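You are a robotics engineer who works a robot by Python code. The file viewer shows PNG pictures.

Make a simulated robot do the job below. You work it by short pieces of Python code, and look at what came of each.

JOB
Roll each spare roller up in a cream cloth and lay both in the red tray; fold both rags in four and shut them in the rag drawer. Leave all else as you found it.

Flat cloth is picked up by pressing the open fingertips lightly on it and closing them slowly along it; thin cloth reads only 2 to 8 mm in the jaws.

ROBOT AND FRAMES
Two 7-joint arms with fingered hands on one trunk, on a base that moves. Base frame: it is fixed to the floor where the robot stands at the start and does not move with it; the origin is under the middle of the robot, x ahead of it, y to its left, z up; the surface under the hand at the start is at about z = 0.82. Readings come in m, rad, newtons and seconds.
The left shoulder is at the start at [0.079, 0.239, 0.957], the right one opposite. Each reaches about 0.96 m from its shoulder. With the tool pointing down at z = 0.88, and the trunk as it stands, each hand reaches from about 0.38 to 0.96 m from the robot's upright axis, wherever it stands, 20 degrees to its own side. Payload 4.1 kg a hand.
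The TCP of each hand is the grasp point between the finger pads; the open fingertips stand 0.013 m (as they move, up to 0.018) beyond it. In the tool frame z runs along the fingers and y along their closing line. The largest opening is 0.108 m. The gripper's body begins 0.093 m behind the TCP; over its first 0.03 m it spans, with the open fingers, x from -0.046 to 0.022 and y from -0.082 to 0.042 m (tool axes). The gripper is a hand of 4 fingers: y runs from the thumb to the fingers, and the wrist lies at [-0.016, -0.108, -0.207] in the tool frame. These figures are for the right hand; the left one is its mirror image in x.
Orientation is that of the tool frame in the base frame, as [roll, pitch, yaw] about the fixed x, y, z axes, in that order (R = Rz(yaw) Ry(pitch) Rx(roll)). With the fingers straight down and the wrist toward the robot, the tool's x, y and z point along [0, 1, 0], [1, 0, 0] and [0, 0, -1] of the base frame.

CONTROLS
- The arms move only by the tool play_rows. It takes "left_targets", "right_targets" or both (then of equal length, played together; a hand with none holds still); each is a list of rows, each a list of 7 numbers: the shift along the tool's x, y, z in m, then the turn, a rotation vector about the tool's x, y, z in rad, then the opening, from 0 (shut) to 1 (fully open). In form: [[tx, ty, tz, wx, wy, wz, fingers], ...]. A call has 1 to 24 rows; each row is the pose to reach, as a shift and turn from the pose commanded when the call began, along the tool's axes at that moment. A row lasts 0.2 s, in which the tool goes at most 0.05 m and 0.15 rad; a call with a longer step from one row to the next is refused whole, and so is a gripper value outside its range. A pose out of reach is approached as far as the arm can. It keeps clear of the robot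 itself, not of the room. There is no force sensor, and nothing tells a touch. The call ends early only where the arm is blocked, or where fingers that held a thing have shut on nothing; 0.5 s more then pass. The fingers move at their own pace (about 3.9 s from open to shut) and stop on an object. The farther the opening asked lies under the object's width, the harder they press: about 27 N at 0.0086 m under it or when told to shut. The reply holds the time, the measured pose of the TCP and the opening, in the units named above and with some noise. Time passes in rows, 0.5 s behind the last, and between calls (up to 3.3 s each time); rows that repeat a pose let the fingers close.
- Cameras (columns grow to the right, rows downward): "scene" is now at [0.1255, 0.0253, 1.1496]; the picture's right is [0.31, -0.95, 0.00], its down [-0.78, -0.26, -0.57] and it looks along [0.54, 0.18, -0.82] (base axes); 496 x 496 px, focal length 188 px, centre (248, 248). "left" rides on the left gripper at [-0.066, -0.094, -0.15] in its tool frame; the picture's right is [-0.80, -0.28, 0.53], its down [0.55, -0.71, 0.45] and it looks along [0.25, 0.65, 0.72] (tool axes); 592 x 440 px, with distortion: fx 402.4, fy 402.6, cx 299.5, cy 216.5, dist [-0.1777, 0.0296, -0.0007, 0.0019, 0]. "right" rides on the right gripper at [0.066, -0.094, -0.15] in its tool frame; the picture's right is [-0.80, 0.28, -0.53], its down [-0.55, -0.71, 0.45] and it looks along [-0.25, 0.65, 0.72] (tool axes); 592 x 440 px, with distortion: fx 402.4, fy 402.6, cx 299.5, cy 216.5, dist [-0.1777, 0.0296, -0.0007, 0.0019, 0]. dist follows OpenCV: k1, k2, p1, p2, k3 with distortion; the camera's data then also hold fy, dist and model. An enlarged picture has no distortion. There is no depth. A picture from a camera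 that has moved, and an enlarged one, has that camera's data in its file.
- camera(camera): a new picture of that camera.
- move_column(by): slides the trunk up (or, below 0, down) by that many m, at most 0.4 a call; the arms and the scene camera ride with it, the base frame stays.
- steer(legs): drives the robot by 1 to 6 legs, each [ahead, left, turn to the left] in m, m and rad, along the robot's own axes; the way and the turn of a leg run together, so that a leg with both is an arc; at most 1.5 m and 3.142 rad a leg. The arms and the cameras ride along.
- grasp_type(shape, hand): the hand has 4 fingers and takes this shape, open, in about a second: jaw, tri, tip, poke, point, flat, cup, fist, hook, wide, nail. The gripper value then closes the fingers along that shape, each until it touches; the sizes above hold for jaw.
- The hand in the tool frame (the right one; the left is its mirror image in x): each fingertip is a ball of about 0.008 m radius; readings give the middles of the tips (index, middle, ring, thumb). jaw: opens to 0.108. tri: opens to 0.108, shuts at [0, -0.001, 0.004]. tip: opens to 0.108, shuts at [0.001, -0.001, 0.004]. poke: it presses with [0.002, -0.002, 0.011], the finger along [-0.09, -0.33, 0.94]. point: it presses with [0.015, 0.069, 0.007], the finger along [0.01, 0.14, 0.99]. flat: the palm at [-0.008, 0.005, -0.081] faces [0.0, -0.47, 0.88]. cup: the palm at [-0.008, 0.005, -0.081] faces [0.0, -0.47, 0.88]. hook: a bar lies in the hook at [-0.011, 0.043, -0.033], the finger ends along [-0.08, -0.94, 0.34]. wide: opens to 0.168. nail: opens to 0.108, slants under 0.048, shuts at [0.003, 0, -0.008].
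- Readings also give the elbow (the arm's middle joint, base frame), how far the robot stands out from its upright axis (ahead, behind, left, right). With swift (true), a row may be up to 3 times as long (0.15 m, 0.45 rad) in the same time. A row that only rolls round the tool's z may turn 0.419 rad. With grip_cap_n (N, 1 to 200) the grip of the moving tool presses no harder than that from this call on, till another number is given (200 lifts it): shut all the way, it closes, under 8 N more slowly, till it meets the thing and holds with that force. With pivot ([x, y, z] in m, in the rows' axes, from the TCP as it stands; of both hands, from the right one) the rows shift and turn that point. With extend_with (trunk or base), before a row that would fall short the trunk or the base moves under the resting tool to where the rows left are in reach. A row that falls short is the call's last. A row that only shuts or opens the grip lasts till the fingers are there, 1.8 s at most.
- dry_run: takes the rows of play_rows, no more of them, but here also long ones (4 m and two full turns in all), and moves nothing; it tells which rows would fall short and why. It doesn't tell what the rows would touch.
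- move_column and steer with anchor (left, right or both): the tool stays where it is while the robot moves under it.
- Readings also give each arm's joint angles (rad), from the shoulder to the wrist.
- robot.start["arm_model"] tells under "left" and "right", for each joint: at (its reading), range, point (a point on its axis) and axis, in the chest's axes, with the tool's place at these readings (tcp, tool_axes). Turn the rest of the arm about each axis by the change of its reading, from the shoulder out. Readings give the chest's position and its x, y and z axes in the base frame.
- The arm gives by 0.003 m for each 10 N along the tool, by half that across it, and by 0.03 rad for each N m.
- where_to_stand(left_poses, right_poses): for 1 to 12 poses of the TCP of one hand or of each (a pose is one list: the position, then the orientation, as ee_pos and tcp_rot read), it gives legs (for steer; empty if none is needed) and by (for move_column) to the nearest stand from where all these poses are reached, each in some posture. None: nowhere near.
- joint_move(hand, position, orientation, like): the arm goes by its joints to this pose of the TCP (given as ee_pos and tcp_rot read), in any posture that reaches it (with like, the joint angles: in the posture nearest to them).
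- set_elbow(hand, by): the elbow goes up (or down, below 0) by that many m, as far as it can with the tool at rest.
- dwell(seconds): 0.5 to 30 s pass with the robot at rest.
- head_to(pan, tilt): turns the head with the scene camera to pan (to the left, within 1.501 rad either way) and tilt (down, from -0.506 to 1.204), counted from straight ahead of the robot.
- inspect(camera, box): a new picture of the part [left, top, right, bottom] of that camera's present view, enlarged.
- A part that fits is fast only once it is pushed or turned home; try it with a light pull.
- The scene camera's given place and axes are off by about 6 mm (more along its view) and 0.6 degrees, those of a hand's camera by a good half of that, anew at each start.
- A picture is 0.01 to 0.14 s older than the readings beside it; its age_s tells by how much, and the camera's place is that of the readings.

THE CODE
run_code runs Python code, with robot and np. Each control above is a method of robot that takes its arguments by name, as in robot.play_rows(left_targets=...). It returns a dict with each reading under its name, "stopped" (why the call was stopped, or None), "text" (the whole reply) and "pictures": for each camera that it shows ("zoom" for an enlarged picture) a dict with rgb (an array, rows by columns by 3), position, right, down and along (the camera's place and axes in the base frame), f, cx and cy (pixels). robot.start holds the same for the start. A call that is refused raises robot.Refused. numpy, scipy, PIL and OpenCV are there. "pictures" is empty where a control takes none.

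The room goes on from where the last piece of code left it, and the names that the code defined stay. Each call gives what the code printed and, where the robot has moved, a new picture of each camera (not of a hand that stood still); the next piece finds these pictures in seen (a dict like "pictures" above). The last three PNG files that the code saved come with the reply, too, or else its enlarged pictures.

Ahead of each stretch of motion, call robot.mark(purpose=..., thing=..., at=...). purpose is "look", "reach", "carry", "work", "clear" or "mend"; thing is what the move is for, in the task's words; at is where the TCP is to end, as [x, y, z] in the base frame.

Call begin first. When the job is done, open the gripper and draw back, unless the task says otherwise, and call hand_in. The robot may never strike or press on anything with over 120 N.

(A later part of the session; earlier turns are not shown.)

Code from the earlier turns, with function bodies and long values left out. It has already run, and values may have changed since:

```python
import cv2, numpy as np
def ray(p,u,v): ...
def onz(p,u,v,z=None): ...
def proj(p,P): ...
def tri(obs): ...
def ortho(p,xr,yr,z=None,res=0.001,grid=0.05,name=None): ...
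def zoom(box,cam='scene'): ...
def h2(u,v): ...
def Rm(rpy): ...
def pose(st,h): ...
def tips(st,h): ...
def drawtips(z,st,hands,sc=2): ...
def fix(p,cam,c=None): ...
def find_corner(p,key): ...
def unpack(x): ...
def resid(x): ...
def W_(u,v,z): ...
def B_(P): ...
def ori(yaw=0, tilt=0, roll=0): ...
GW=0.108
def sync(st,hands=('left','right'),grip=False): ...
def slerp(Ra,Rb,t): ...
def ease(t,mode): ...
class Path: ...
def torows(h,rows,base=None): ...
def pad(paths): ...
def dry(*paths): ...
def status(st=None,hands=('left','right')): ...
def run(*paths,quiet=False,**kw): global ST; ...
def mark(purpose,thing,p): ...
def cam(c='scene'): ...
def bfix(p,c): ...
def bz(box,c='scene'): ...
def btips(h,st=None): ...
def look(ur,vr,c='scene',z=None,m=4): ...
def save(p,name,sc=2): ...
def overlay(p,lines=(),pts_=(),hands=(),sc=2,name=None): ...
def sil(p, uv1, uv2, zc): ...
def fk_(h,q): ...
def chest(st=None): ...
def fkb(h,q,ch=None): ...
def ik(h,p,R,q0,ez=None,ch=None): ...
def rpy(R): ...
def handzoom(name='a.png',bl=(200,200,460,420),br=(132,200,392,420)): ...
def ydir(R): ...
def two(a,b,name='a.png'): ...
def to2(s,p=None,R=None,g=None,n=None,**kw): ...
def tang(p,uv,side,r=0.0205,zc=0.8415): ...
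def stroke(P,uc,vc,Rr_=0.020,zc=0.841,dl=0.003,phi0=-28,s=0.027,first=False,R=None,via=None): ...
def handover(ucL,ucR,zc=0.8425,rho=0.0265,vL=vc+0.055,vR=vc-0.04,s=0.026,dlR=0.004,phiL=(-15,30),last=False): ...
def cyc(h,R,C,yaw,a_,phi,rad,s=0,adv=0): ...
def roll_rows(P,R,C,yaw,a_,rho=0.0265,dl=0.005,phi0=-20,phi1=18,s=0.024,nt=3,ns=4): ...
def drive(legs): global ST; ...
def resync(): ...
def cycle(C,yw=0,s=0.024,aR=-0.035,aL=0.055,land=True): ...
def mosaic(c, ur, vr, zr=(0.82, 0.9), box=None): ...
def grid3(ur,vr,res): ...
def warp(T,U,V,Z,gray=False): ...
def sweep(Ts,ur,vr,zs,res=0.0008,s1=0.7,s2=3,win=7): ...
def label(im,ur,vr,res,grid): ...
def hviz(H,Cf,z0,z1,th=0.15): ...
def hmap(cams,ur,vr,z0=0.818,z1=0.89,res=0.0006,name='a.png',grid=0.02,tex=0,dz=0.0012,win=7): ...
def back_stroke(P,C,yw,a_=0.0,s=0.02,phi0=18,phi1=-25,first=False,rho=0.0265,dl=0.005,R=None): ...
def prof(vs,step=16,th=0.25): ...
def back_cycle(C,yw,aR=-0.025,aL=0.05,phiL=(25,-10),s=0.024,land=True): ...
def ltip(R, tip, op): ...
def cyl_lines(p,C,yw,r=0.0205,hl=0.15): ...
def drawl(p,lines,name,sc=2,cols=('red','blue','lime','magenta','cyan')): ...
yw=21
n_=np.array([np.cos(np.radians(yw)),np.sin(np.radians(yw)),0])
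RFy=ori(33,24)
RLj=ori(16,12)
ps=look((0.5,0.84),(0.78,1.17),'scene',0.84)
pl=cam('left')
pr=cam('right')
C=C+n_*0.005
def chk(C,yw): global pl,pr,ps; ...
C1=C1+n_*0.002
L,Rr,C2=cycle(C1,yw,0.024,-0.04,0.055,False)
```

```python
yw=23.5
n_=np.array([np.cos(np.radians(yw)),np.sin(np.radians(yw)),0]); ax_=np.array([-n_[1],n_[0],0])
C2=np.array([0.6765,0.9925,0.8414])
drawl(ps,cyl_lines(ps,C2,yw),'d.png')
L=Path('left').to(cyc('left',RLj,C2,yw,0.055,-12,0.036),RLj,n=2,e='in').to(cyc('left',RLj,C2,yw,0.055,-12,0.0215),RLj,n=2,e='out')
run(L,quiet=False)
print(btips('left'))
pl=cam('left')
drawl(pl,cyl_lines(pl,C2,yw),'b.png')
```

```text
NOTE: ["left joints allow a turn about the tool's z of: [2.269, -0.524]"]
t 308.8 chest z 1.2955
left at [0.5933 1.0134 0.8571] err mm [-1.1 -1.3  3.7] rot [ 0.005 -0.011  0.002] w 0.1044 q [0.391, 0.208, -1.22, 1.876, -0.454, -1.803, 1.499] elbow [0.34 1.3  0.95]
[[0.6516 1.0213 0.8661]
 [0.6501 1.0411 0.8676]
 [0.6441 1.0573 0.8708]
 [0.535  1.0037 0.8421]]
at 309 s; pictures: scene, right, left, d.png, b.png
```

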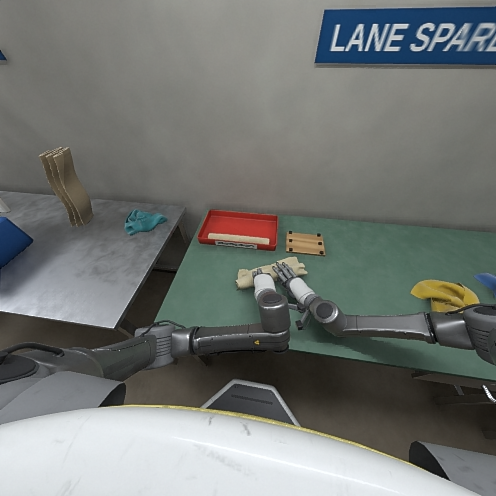

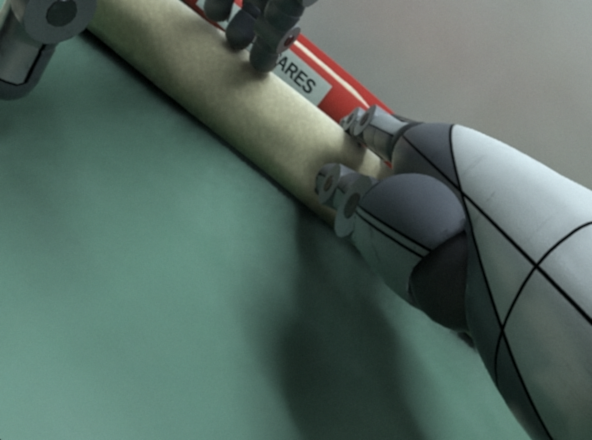

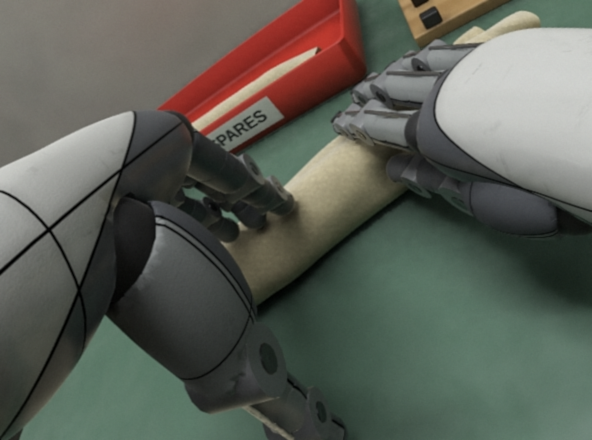

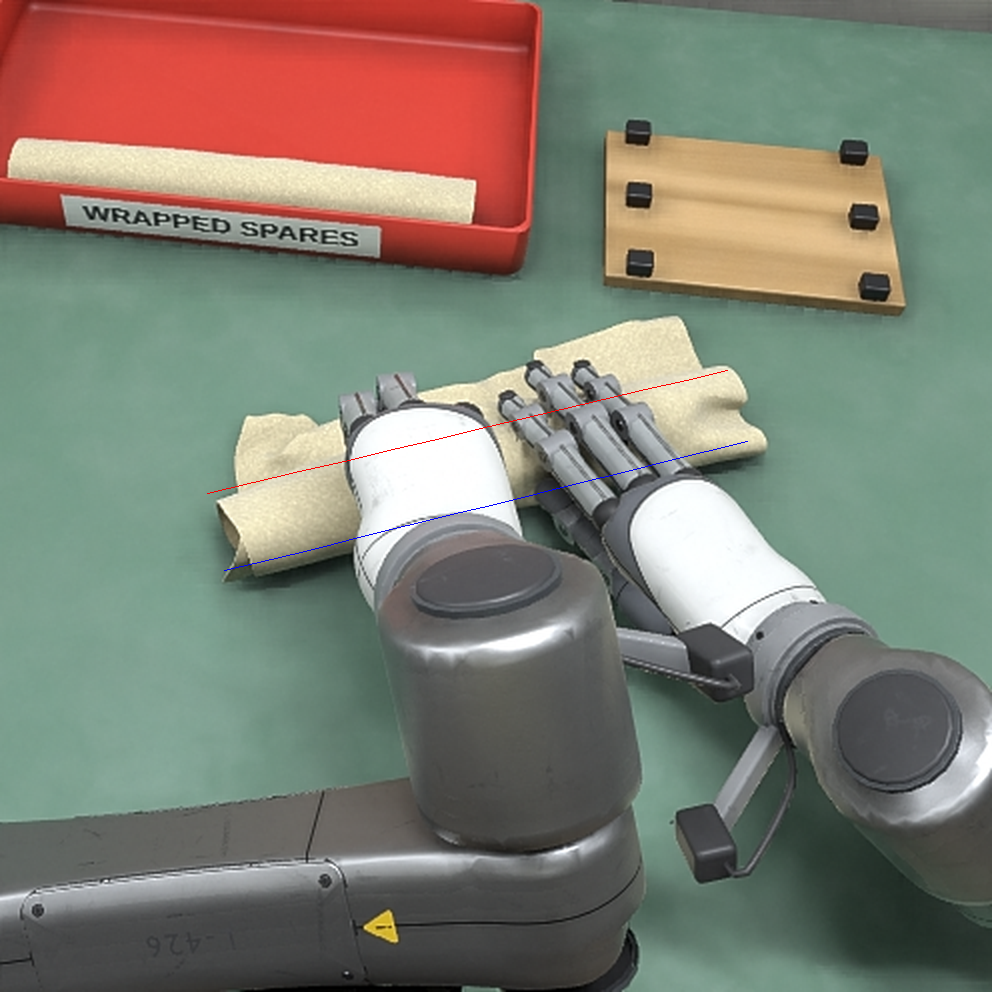

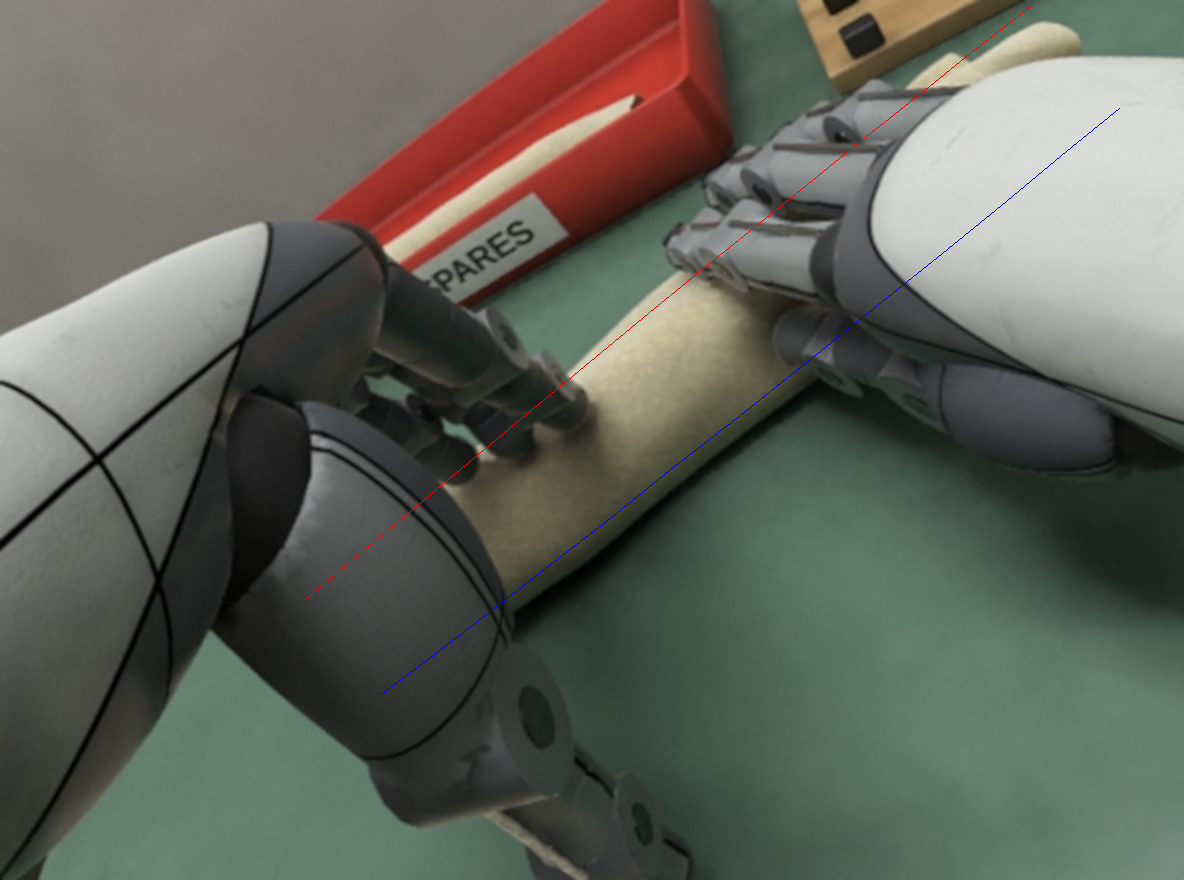

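```python
L=Path('left').hold(1)
Rr=Path('right').to(d=(-0.003,0,0.017),n=1)
Ca=roll_rows(L,RLj,C2,yw,0.055,phi0=-10,phi1=28,s=0,nt=4)
Rr.to(cyc('right',RFy,Ca,yw,-0.052,-15,0.036),n=4,e='lin')
run(L,Rr)
print(Ca)
chk(Ca,yw)
```

```text
NOTE: ["left joints allow a turn about the tool's z of: [2.269, -0.698]", "right joints allow a turn about the tool's z of: [1.047, -0.524]"]
t 310.6 chest z 1.2951
left at [0.6245 1.027  0.8561] err mm [ 0.5 -0.5  4.7] rot [ 0.003 -0.016  0.003] w 0.1044 q [0.415, 0.234, -1.168, 1.848, -0.415, -1.744, 1.484] elbow [0.35 1.3  0.95]
right at [0.6182 0.9045 0.8124] err mm [0.1 0.2 1.3] rot [ 0.001 -0.001  0.001] w 0.0 q [0.782, 0.932, -1.777, 1.848, -0.806, -0.724, 2.056] elbow [0.41 0.51 1.14]
[0.6926 0.9995 0.8414]
[[0.6847 1.0359 0.8657]
 [0.6795 1.0536 0.8654]
 [0.6752 1.071  0.8699]
 [0.5646 1.0172 0.8406]] [[0.6823 0.9613 0.8772]
 [0.7048 0.9457 0.8783]
 [0.708  0.9217 0.8798]
 [0.6411 0.9359 0.8615]]
at 311 s; pictures: scene, right, left, a.png, b.png, c.png
```

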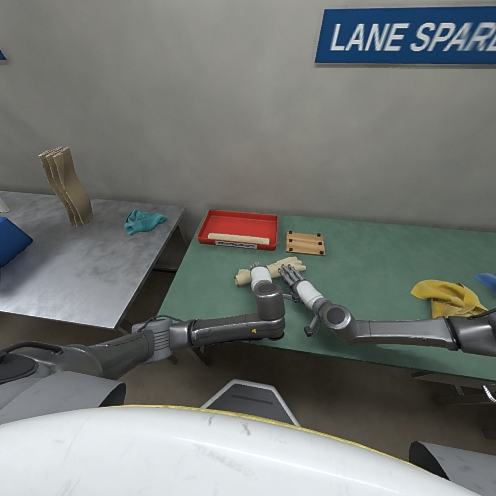

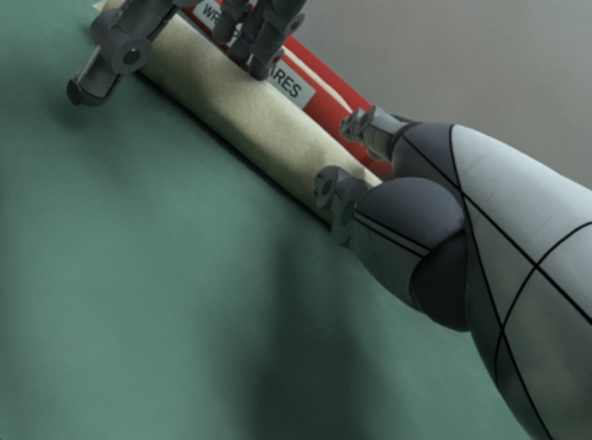

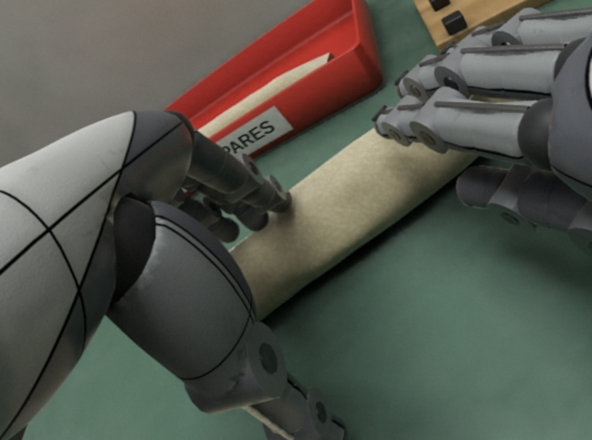

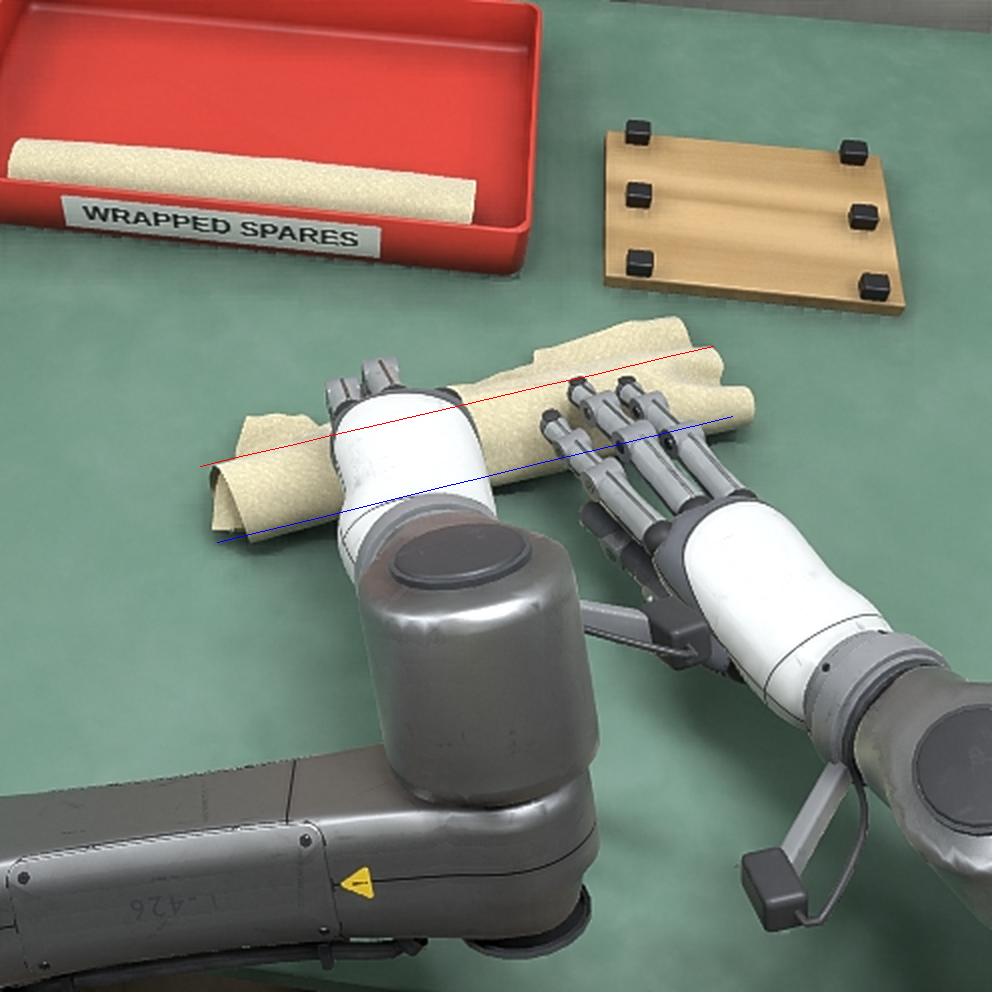

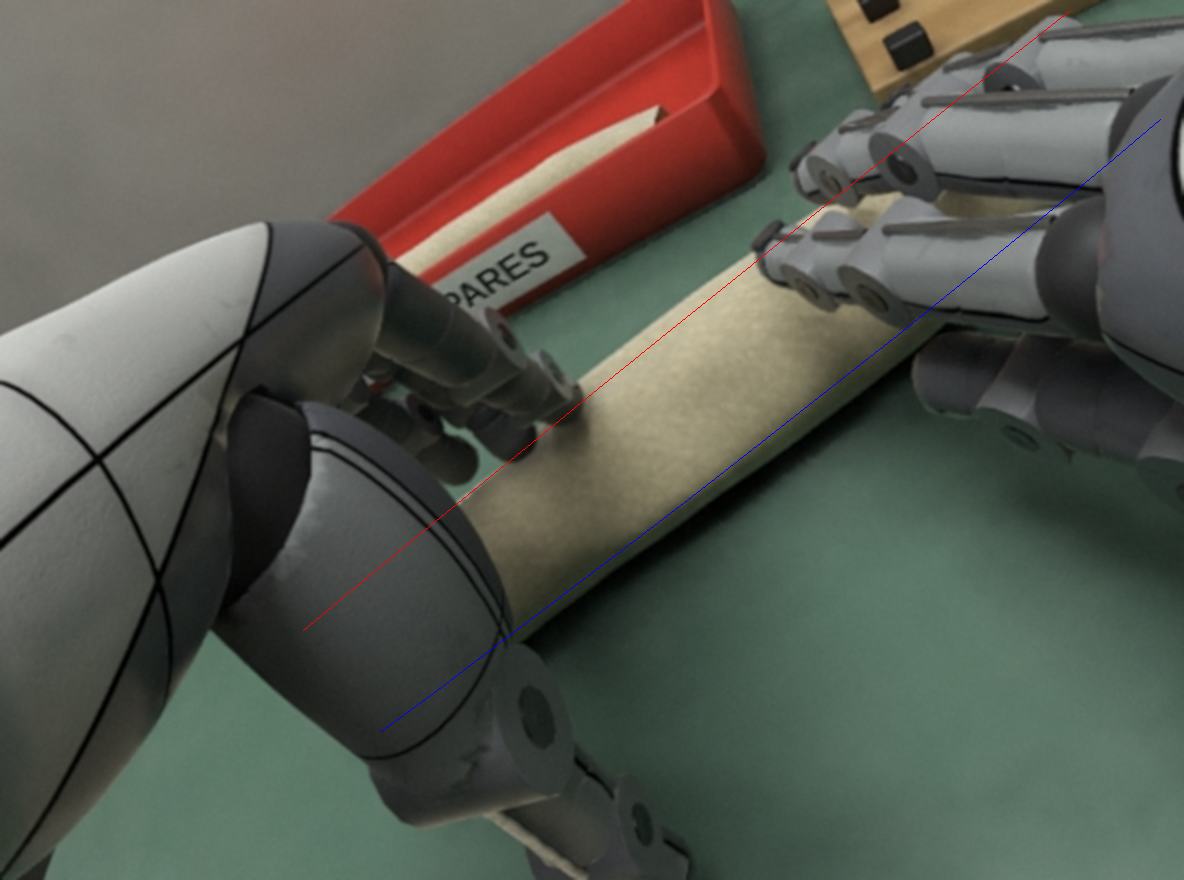

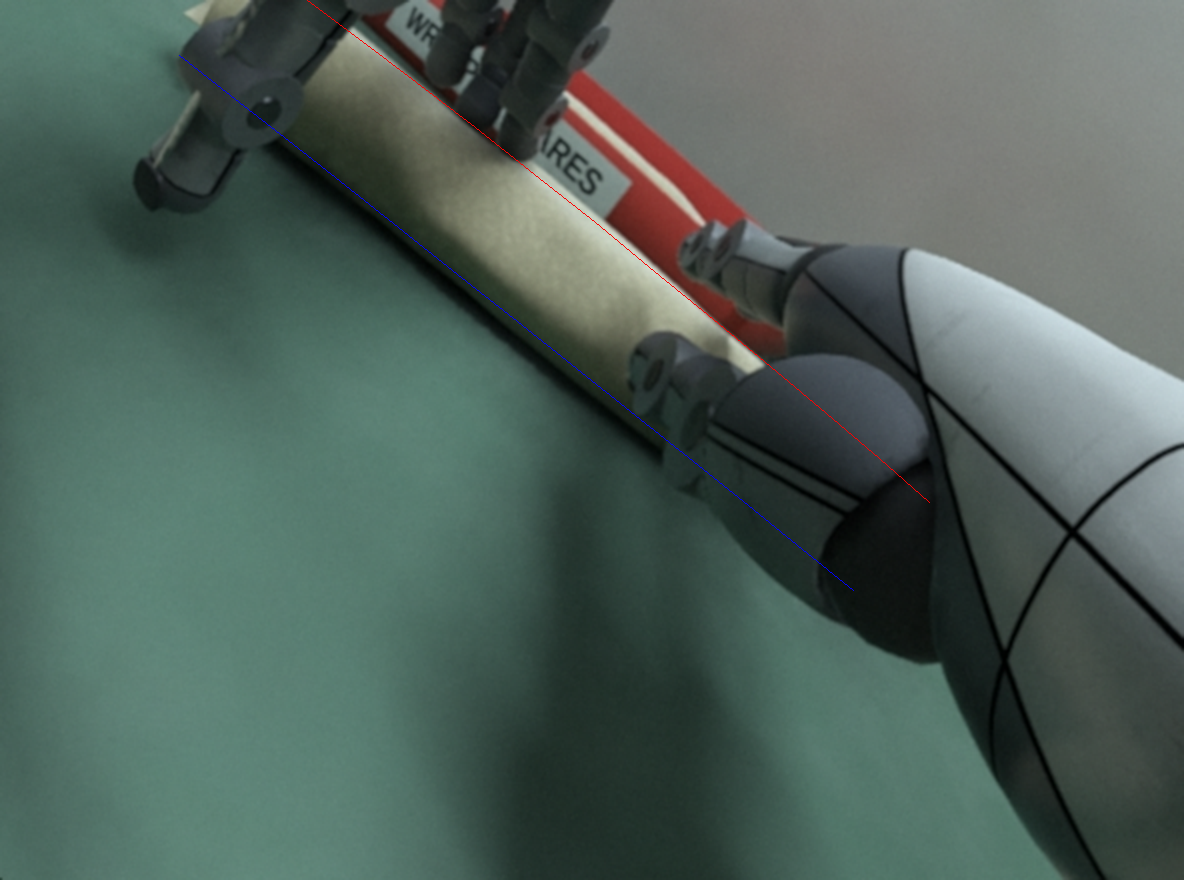

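```python
aR=-0.058
Rr=Path('right').to(cyc('right',RFy,Ca,yw,aR,-13,0.0215),n=3,e='out').hold(1)
L=Path('left').hold(3).to(d=(0.002,0,0.024),n=2)
C3=roll_rows(Rr,RFy,Ca,yw,aR,phi0=-13,phi1=20,s=0.025)
RG=ori(yw-2,2)
pg=C3+ax_*0.012; pg[2]=0.905
L.to(pg,RG,0.075/GW,n=7)
print(len(L.rows),len(Rr.rows))
run(L,Rr)
print(C3)
chk(C3,yw)
```

```text
12 11
NOTE: ["left joints allow a turn about the tool's z of: [4.712, -0.524]", "right joints allow a turn about the tool's z of: [1.571, -0.349]"]
t 317.7 chest z 1.2957
left at [0.723  1.0254 0.9065] err mm [-1.7 -1.2  1.5] rot [ 0.003 -0.003 -0.005] w 0.0724 q [0.628, 0.152, -0.901, 1.681, -0.093, -1.794, 1.368] elbow [0.43 1.26 1.  ]
right at [0.6941 0.9315 0.7933] err mm [-0.2  0.7  5.4] rot [ 0.008 -0.018  0.002] w 0.1037 q [0.833, 0.798, -1.723, 1.59, -0.815, -0.59, 2.15] elbow [0.44 0.56 1.12]
[0.7295 1.0156 0.8414]
[[0.7645 1.0329 0.9034]
 [0.7608 1.0503 0.9038]
 [0.7564 1.0677 0.9084]
 [0.6828 1.0134 0.9018]] [[0.7576 0.9871 0.8619]
 [0.7802 0.9742 0.8598]
 [0.785  0.9489 0.8636]
 [0.7161 0.9627 0.843 ]]
at 318 s; pictures: scene, right, left, a.png, b.png, c.png
```

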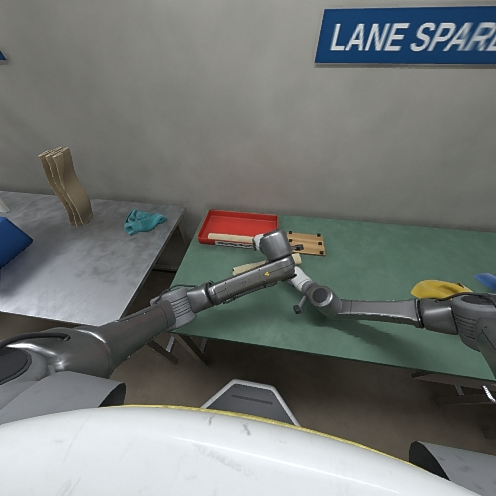

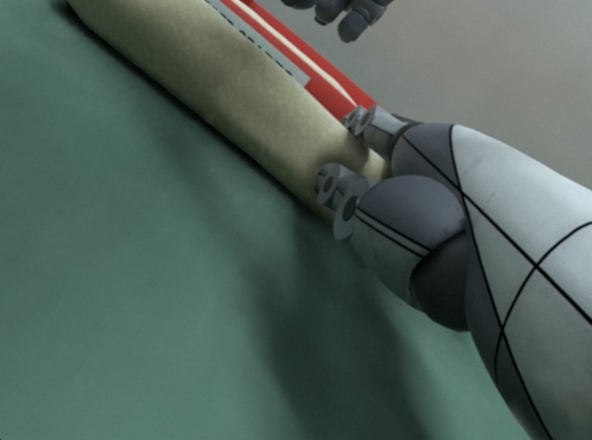

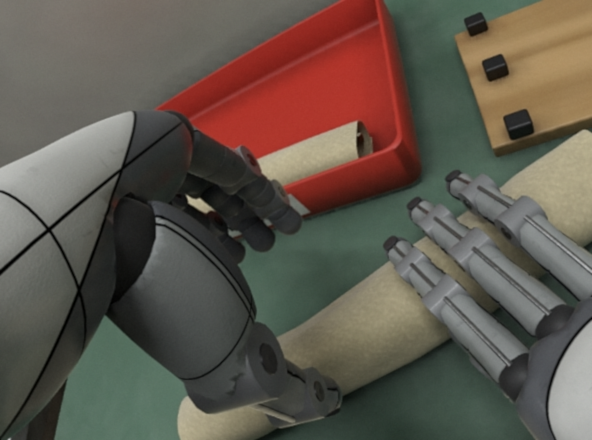

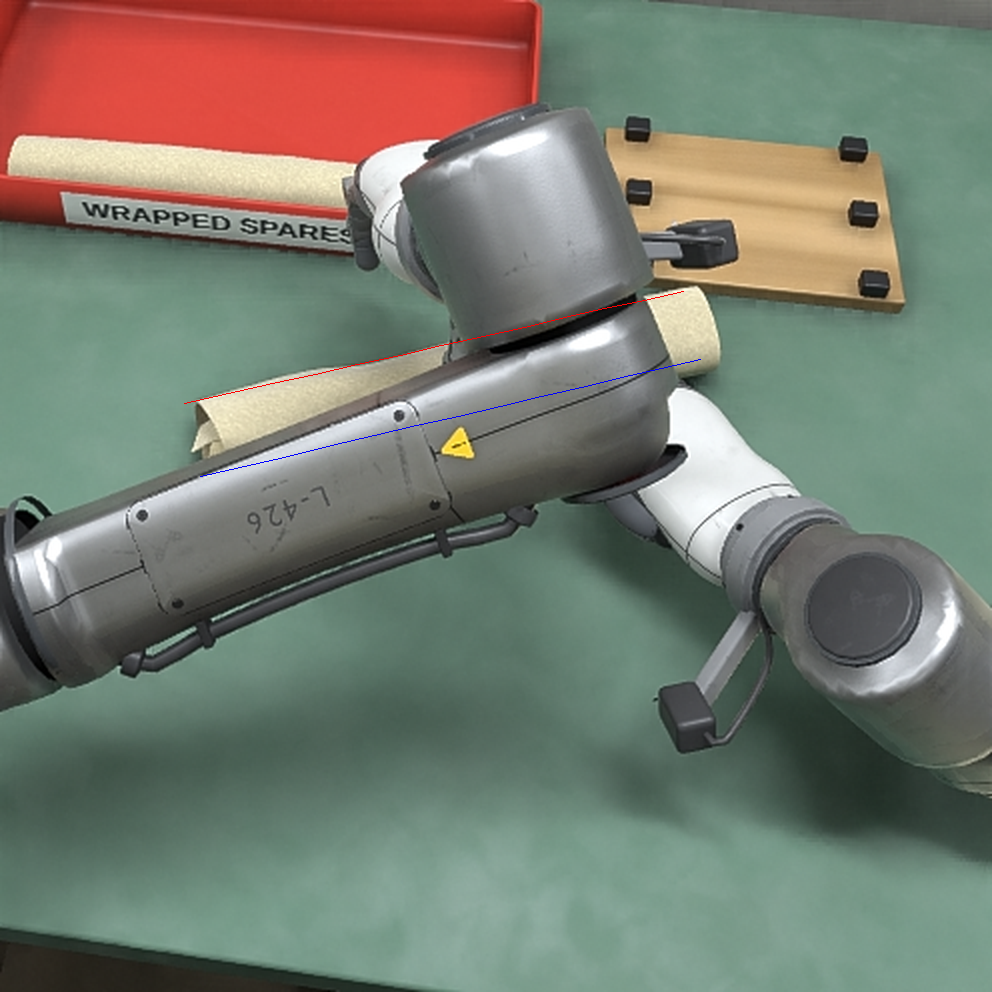

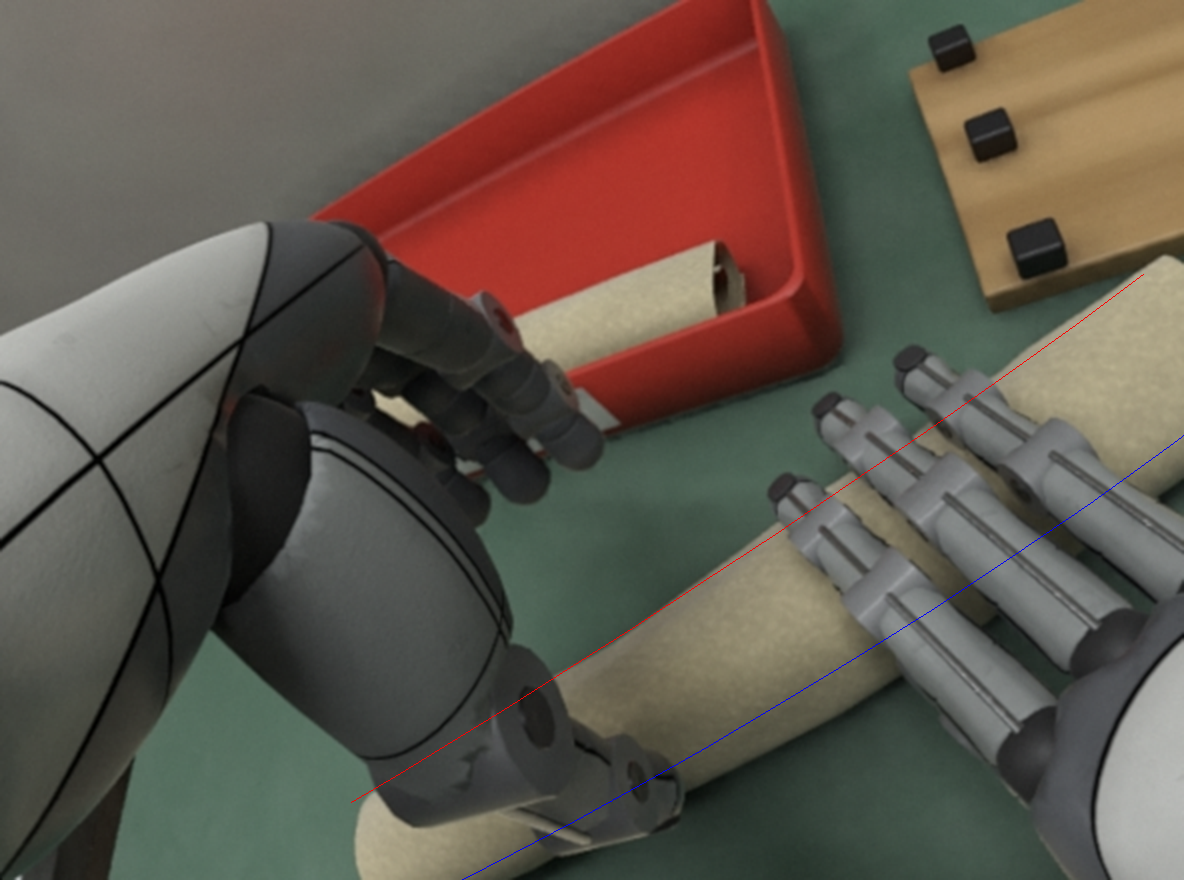

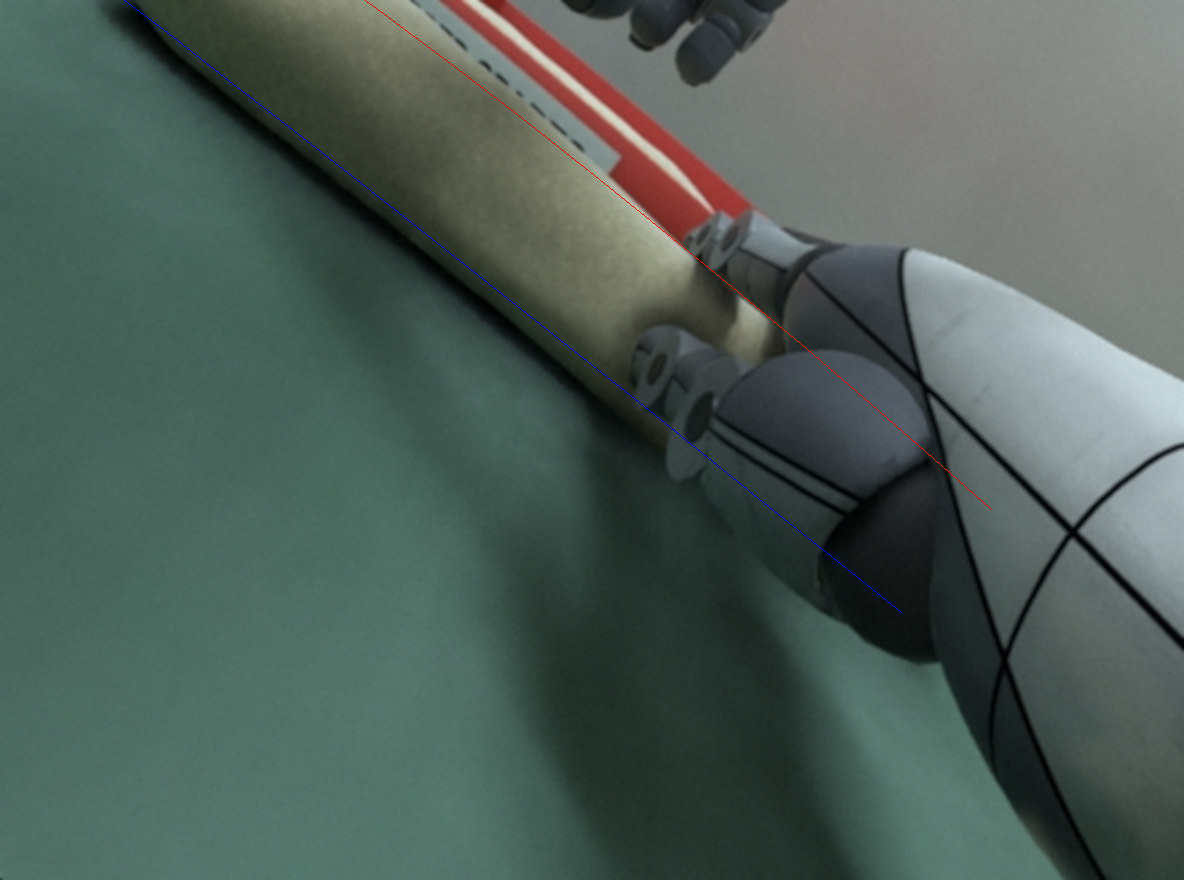

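```python
RG=ori(yw,2)
pg=C3-n_*0.002+ax_*(-0.002); pg[2]=0.8372
mark('reach','second wrapped roller',pg)
L=Path('left').to(pg+[0,0,0.035],RG,0.075/GW,n=3,e='in').to(pg,RG,n=4,e='out')
L.hold(9,0.0)
run(L,grip_cap_n=22)
print(btips('left'))
pl=cam('left');pr=cam('right')
two(pl,pr,'a.png')
```

```text
NOTE: ["left joints allow a turn about the tool's z of: [3.491, -0.873]"]
t 324.7 chest z 1.2952
left at [0.7278 1.0125 0.8359] err mm [-0.7 -0.5 -1.3] rot [-0.001  0.001  0.002] w 0.0235 q [0.595, 0.112, -0.958, 1.491, -0.134, -1.648, 1.473] elbow [0.41 1.25 0.99]
[[0.7493 1.012  0.8308]
 [0.7413 1.0279 0.8318]
 [0.736  1.045  0.8359]
 [0.7007 1.0023 0.8321]]
at 325 s; pictures: scene, right, left, a.png
```

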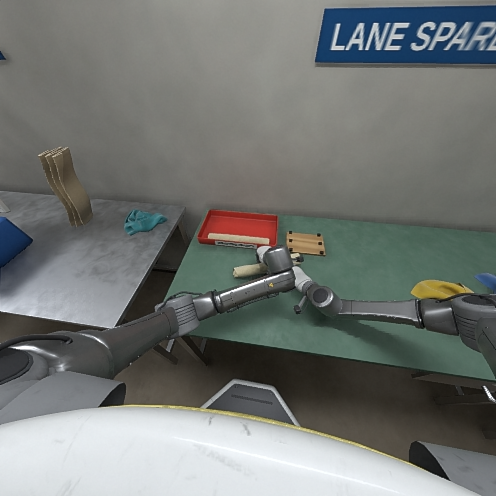

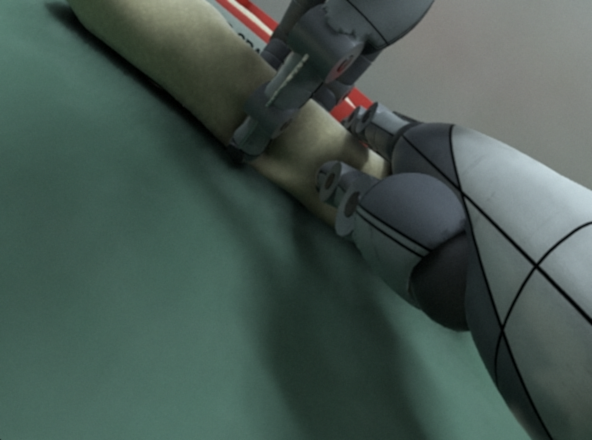

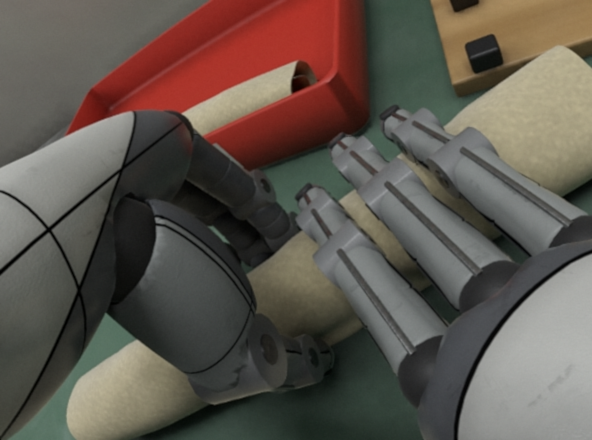

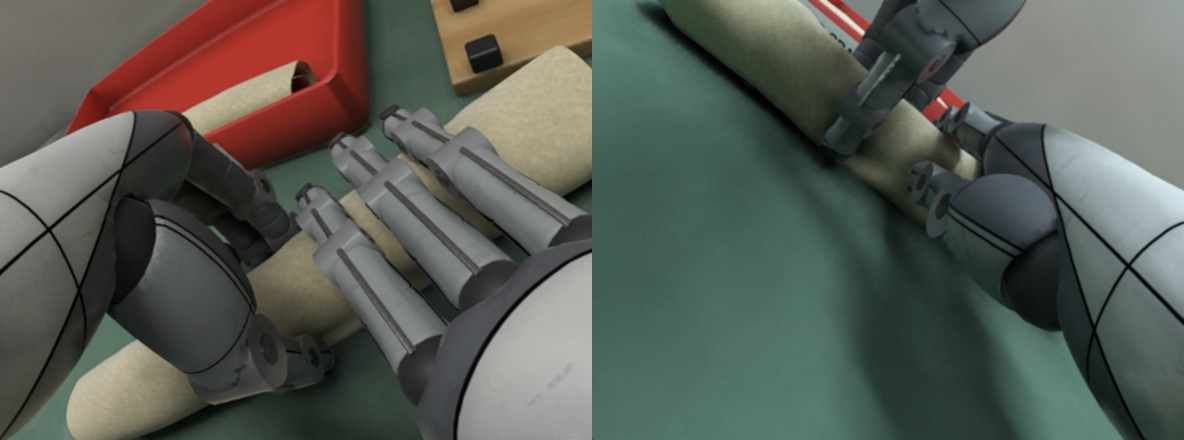

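```python
mark('clear','second wrapped roller',(0.56,0.78,0.87))
Rr=Path('right').to(d=(-0.006,-0.003,0.025),n=2,e='in').to((0.58,0.80,0.865),ori(22,20),n=7,e='out')
L=Path('left').hold(2,0.017/GW)
run(L,Rr,grip_cap_n=22)
print(btips('left'))
mark('carry','second wrapped roller',(0.924,1.164,0.853))
L=Path('left').to(d=(0,0.004,0.04),n=5)
run(L)
print(btips('left'))
pl=cam('left');pr=cam('right')
two(pl,pr,'a.png')
ps=look((0.55,0.95),(0.8,1.25),'scene',0.86); save(ps,'b.png',2)
```

```text
NOTE: ["left joints allow a turn about the tool's z of: [3.491, -0.873]", "right joints allow a turn about the tool's z of: [1.745, -0.698]"]
t 328.2 chest z 1.2959
left at [0.7278 1.012  0.8382] err mm [-0.7 -0.9  1. ] rot [0.001 0.003 0.   ] w 0.0228 q [0.595, 0.113, -0.956, 1.496, -0.133, -1.651, 1.47] elbow [0.41 1.25 0.99]
right at [0.5797 0.7997 0.8654] err mm [-0.3 -0.3  0.4] rot [-0.001  0.001 -0.002] w 0.0 q [0.792, 1.218, -1.845, 2.129, -0.707, -0.862, 2.044] elbow [0.36 0.45 1.21]
[[0.7474 1.0108 0.8343]
 [0.7406 1.0273 0.8335]
 [0.7342 1.0454 0.8379]
 [0.6993 1.0029 0.8339]]
NOTE: ["left joints allow a turn about the tool's z of: [4.538, -0.698]"]
t 330.6 chest z 1.2959
left at [0.7278 1.0163 0.8782] err mm [-0.7 -0.7  1. ] rot [0.001 0.003 0.   ] w 0.0228 q [0.616, 0.117, -0.913, 1.585, -0.122, -1.742, 1.415] elbow [0.42 1.25 0.99]
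[[0.7463 1.0149 0.8737]
 [0.7395 1.0317 0.8742]
 [0.7343 1.0496 0.8779]
 [0.7002 1.0069 0.8744]]
at 331 s; pictures: scene, right, left, a.png, b.png
```

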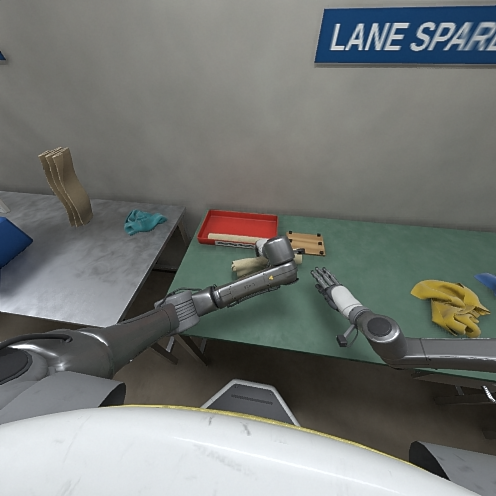

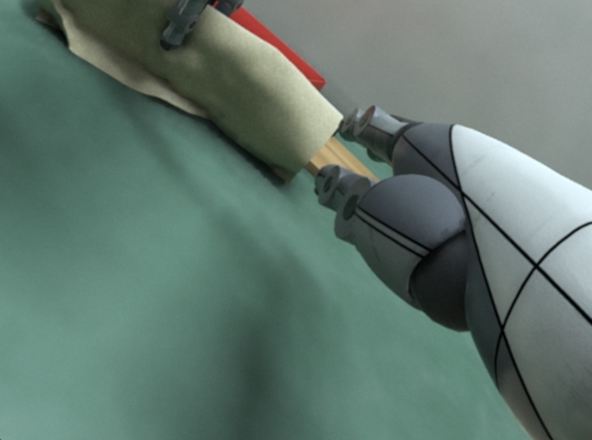

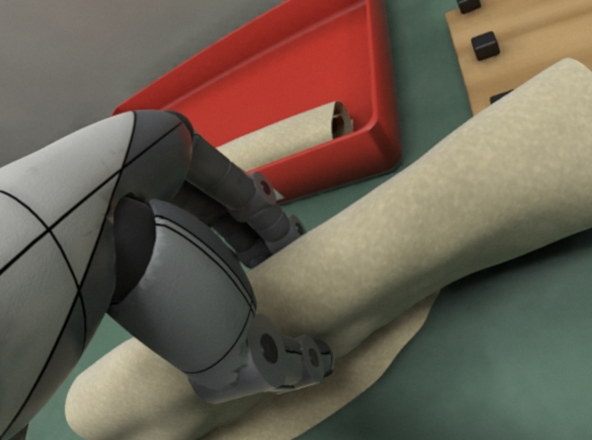

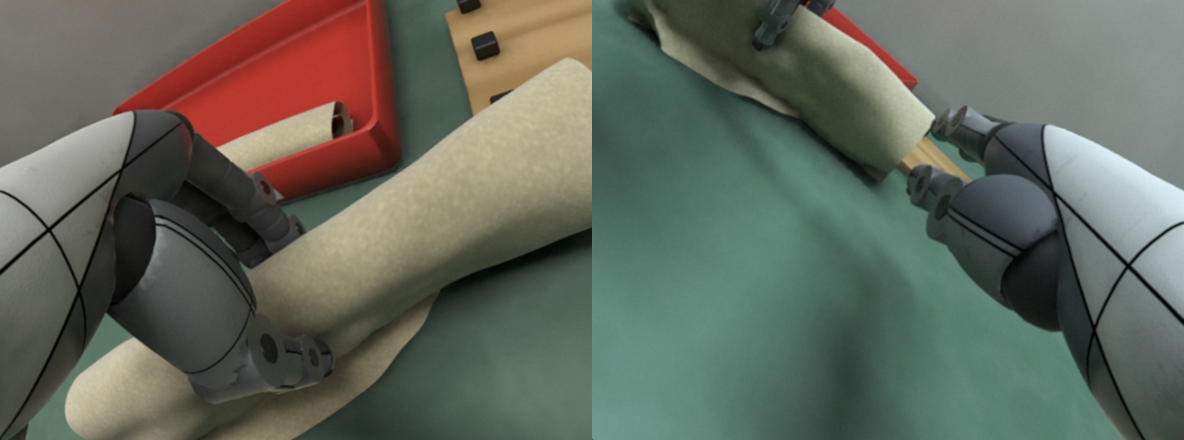

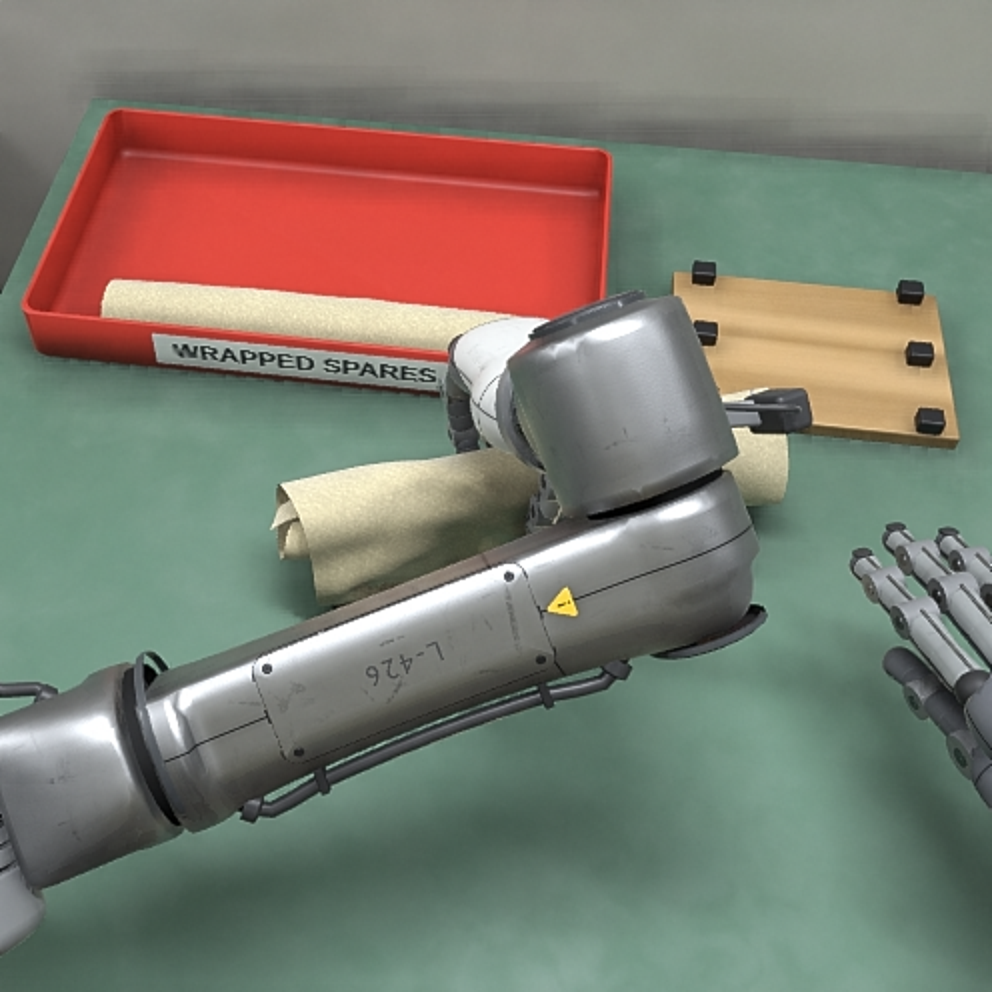

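```python
L=Path('left').to((0.985,1.175,0.945),ori(0,7),via=[(0.735,1.025,0.945),(0.85,1.11,0.975)],n=20)
r=dry(L)
run(L)
print(btips('left'))
pl=cam('left');pr=cam('right')
two(pl,pr,'a.png')
ps=look((0.75,1.08),(0.95,1.4),'scene',0.9); save(ps,'b.png',2)
```

```text
20 rows; every row is in reach
left fingertips at the last pose, as now bent (base frame): [[1.07, 1.102, 0.943], [1.072, 1.12, 0.943], [1.075, 1.139, 0.947], [1.025, 1.116, 0.939]]
NOTE: ["left joints allow a turn about the tool's z of: [0.873, -0.873]"]
t 335.1 chest z 1.2956
left at [0.9852 1.1742 0.9452] err mm [ 0.2 -0.8  0.2] rot [ 0.    -0.001  0.003] w 0.0228 q [0.984, 0.368, -0.747, 0.986, 0.398, -0.976, 0.761] elbow [0.53 1.31 1.12]
[[1.0021 1.1657 0.9422]
 [1.0024 1.1838 0.9427]
 [1.0043 1.2023 0.9466]
 [0.9566 1.1766 0.9387]]
at 336 s; pictures: scene, left, a.png, b.png
```

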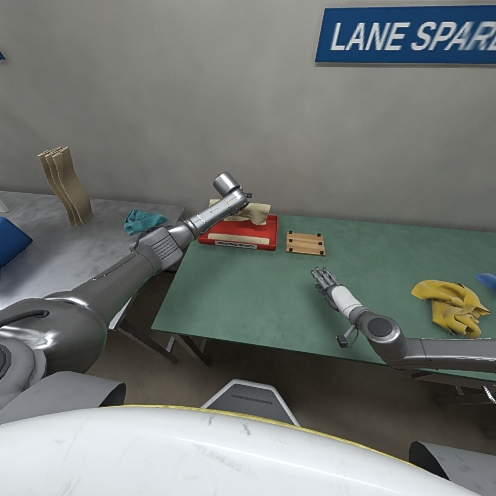

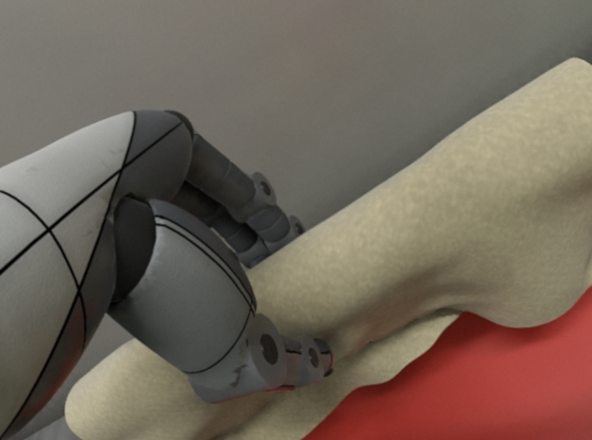

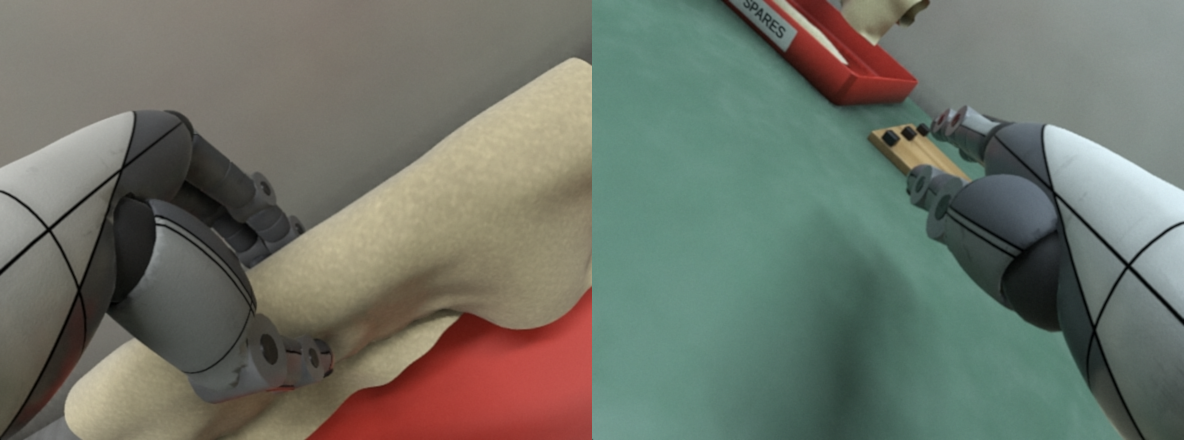

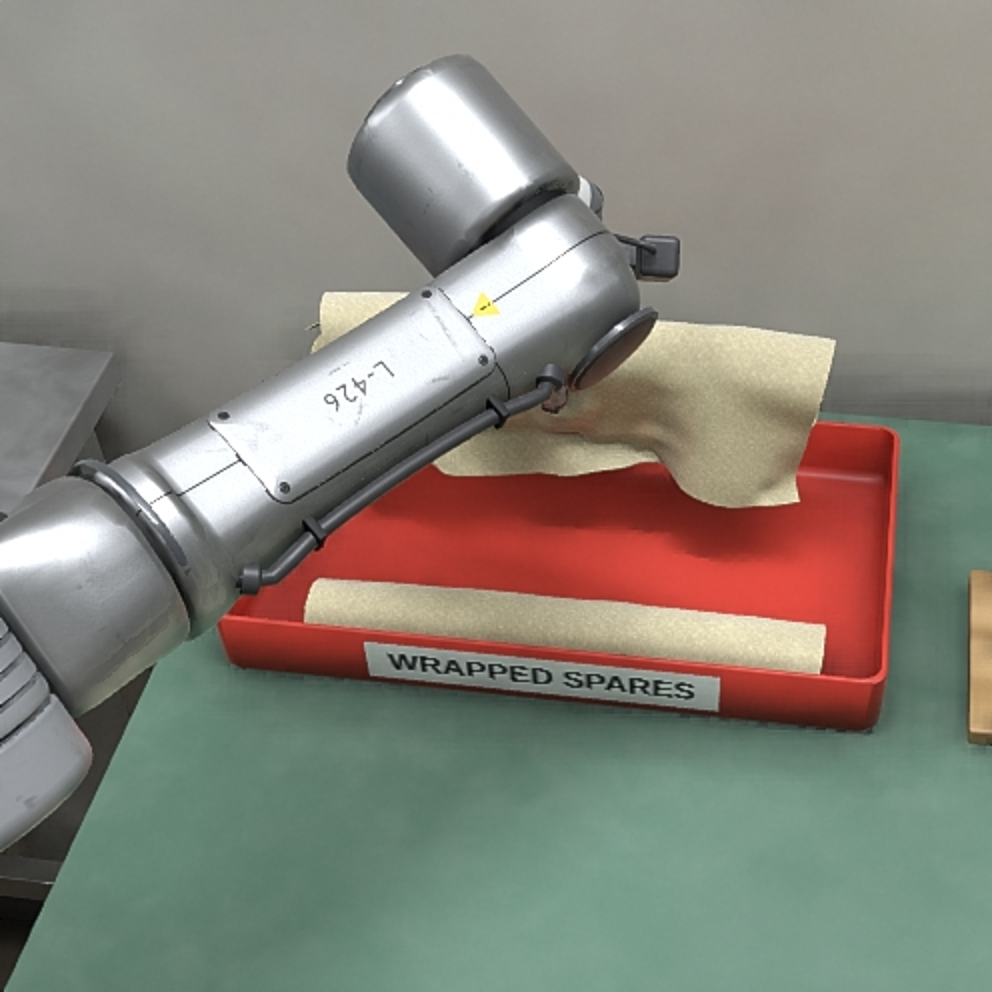

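```python
L=Path('left').to((0.99,1.175,0.893),ori(0,6),n=5,e='in').to((0.928,1.175,0.847),ori(0,-12),via=[(0.96,1.175,0.872)],n=10,e='out')
r=dry(L)
run(L)
print(btips('left'))
pl=cam('left');pr=cam('right')
two(pl,pr,'a.png')
ps=look((0.75,1.08),(0.95,1.4),'scene',0.86); save(ps,'b.png',2)
```

```text
15 rows; every row is in reach
left fingertips at the last pose, as now bent (base frame): [[1.011, 1.106, 0.84], [1.013, 1.124, 0.839], [1.017, 1.143, 0.843], [0.967, 1.12, 0.851]]
NOTE: ["left joints allow a turn about the tool's z of: [0.524, -0.524]"]
t 339.0 chest z 1.2956
left at [0.9287 1.1745 0.8477] err mm [ 0.7 -0.5  0.7] rot [-0.002  0.002 -0.002] w 0.0228 q [1.009, 0.269, -0.745, 0.731, 0.632, -1.073, 0.567] elbow [0.53 1.27 1.12]
[[0.9417 1.1653 0.8401]
 [0.9441 1.184  0.8397]
 [0.9473 1.2025 0.8426]
 [0.8998 1.1765 0.8512]]
at 340 s; pictures: scene, left, a.png, b.png
```

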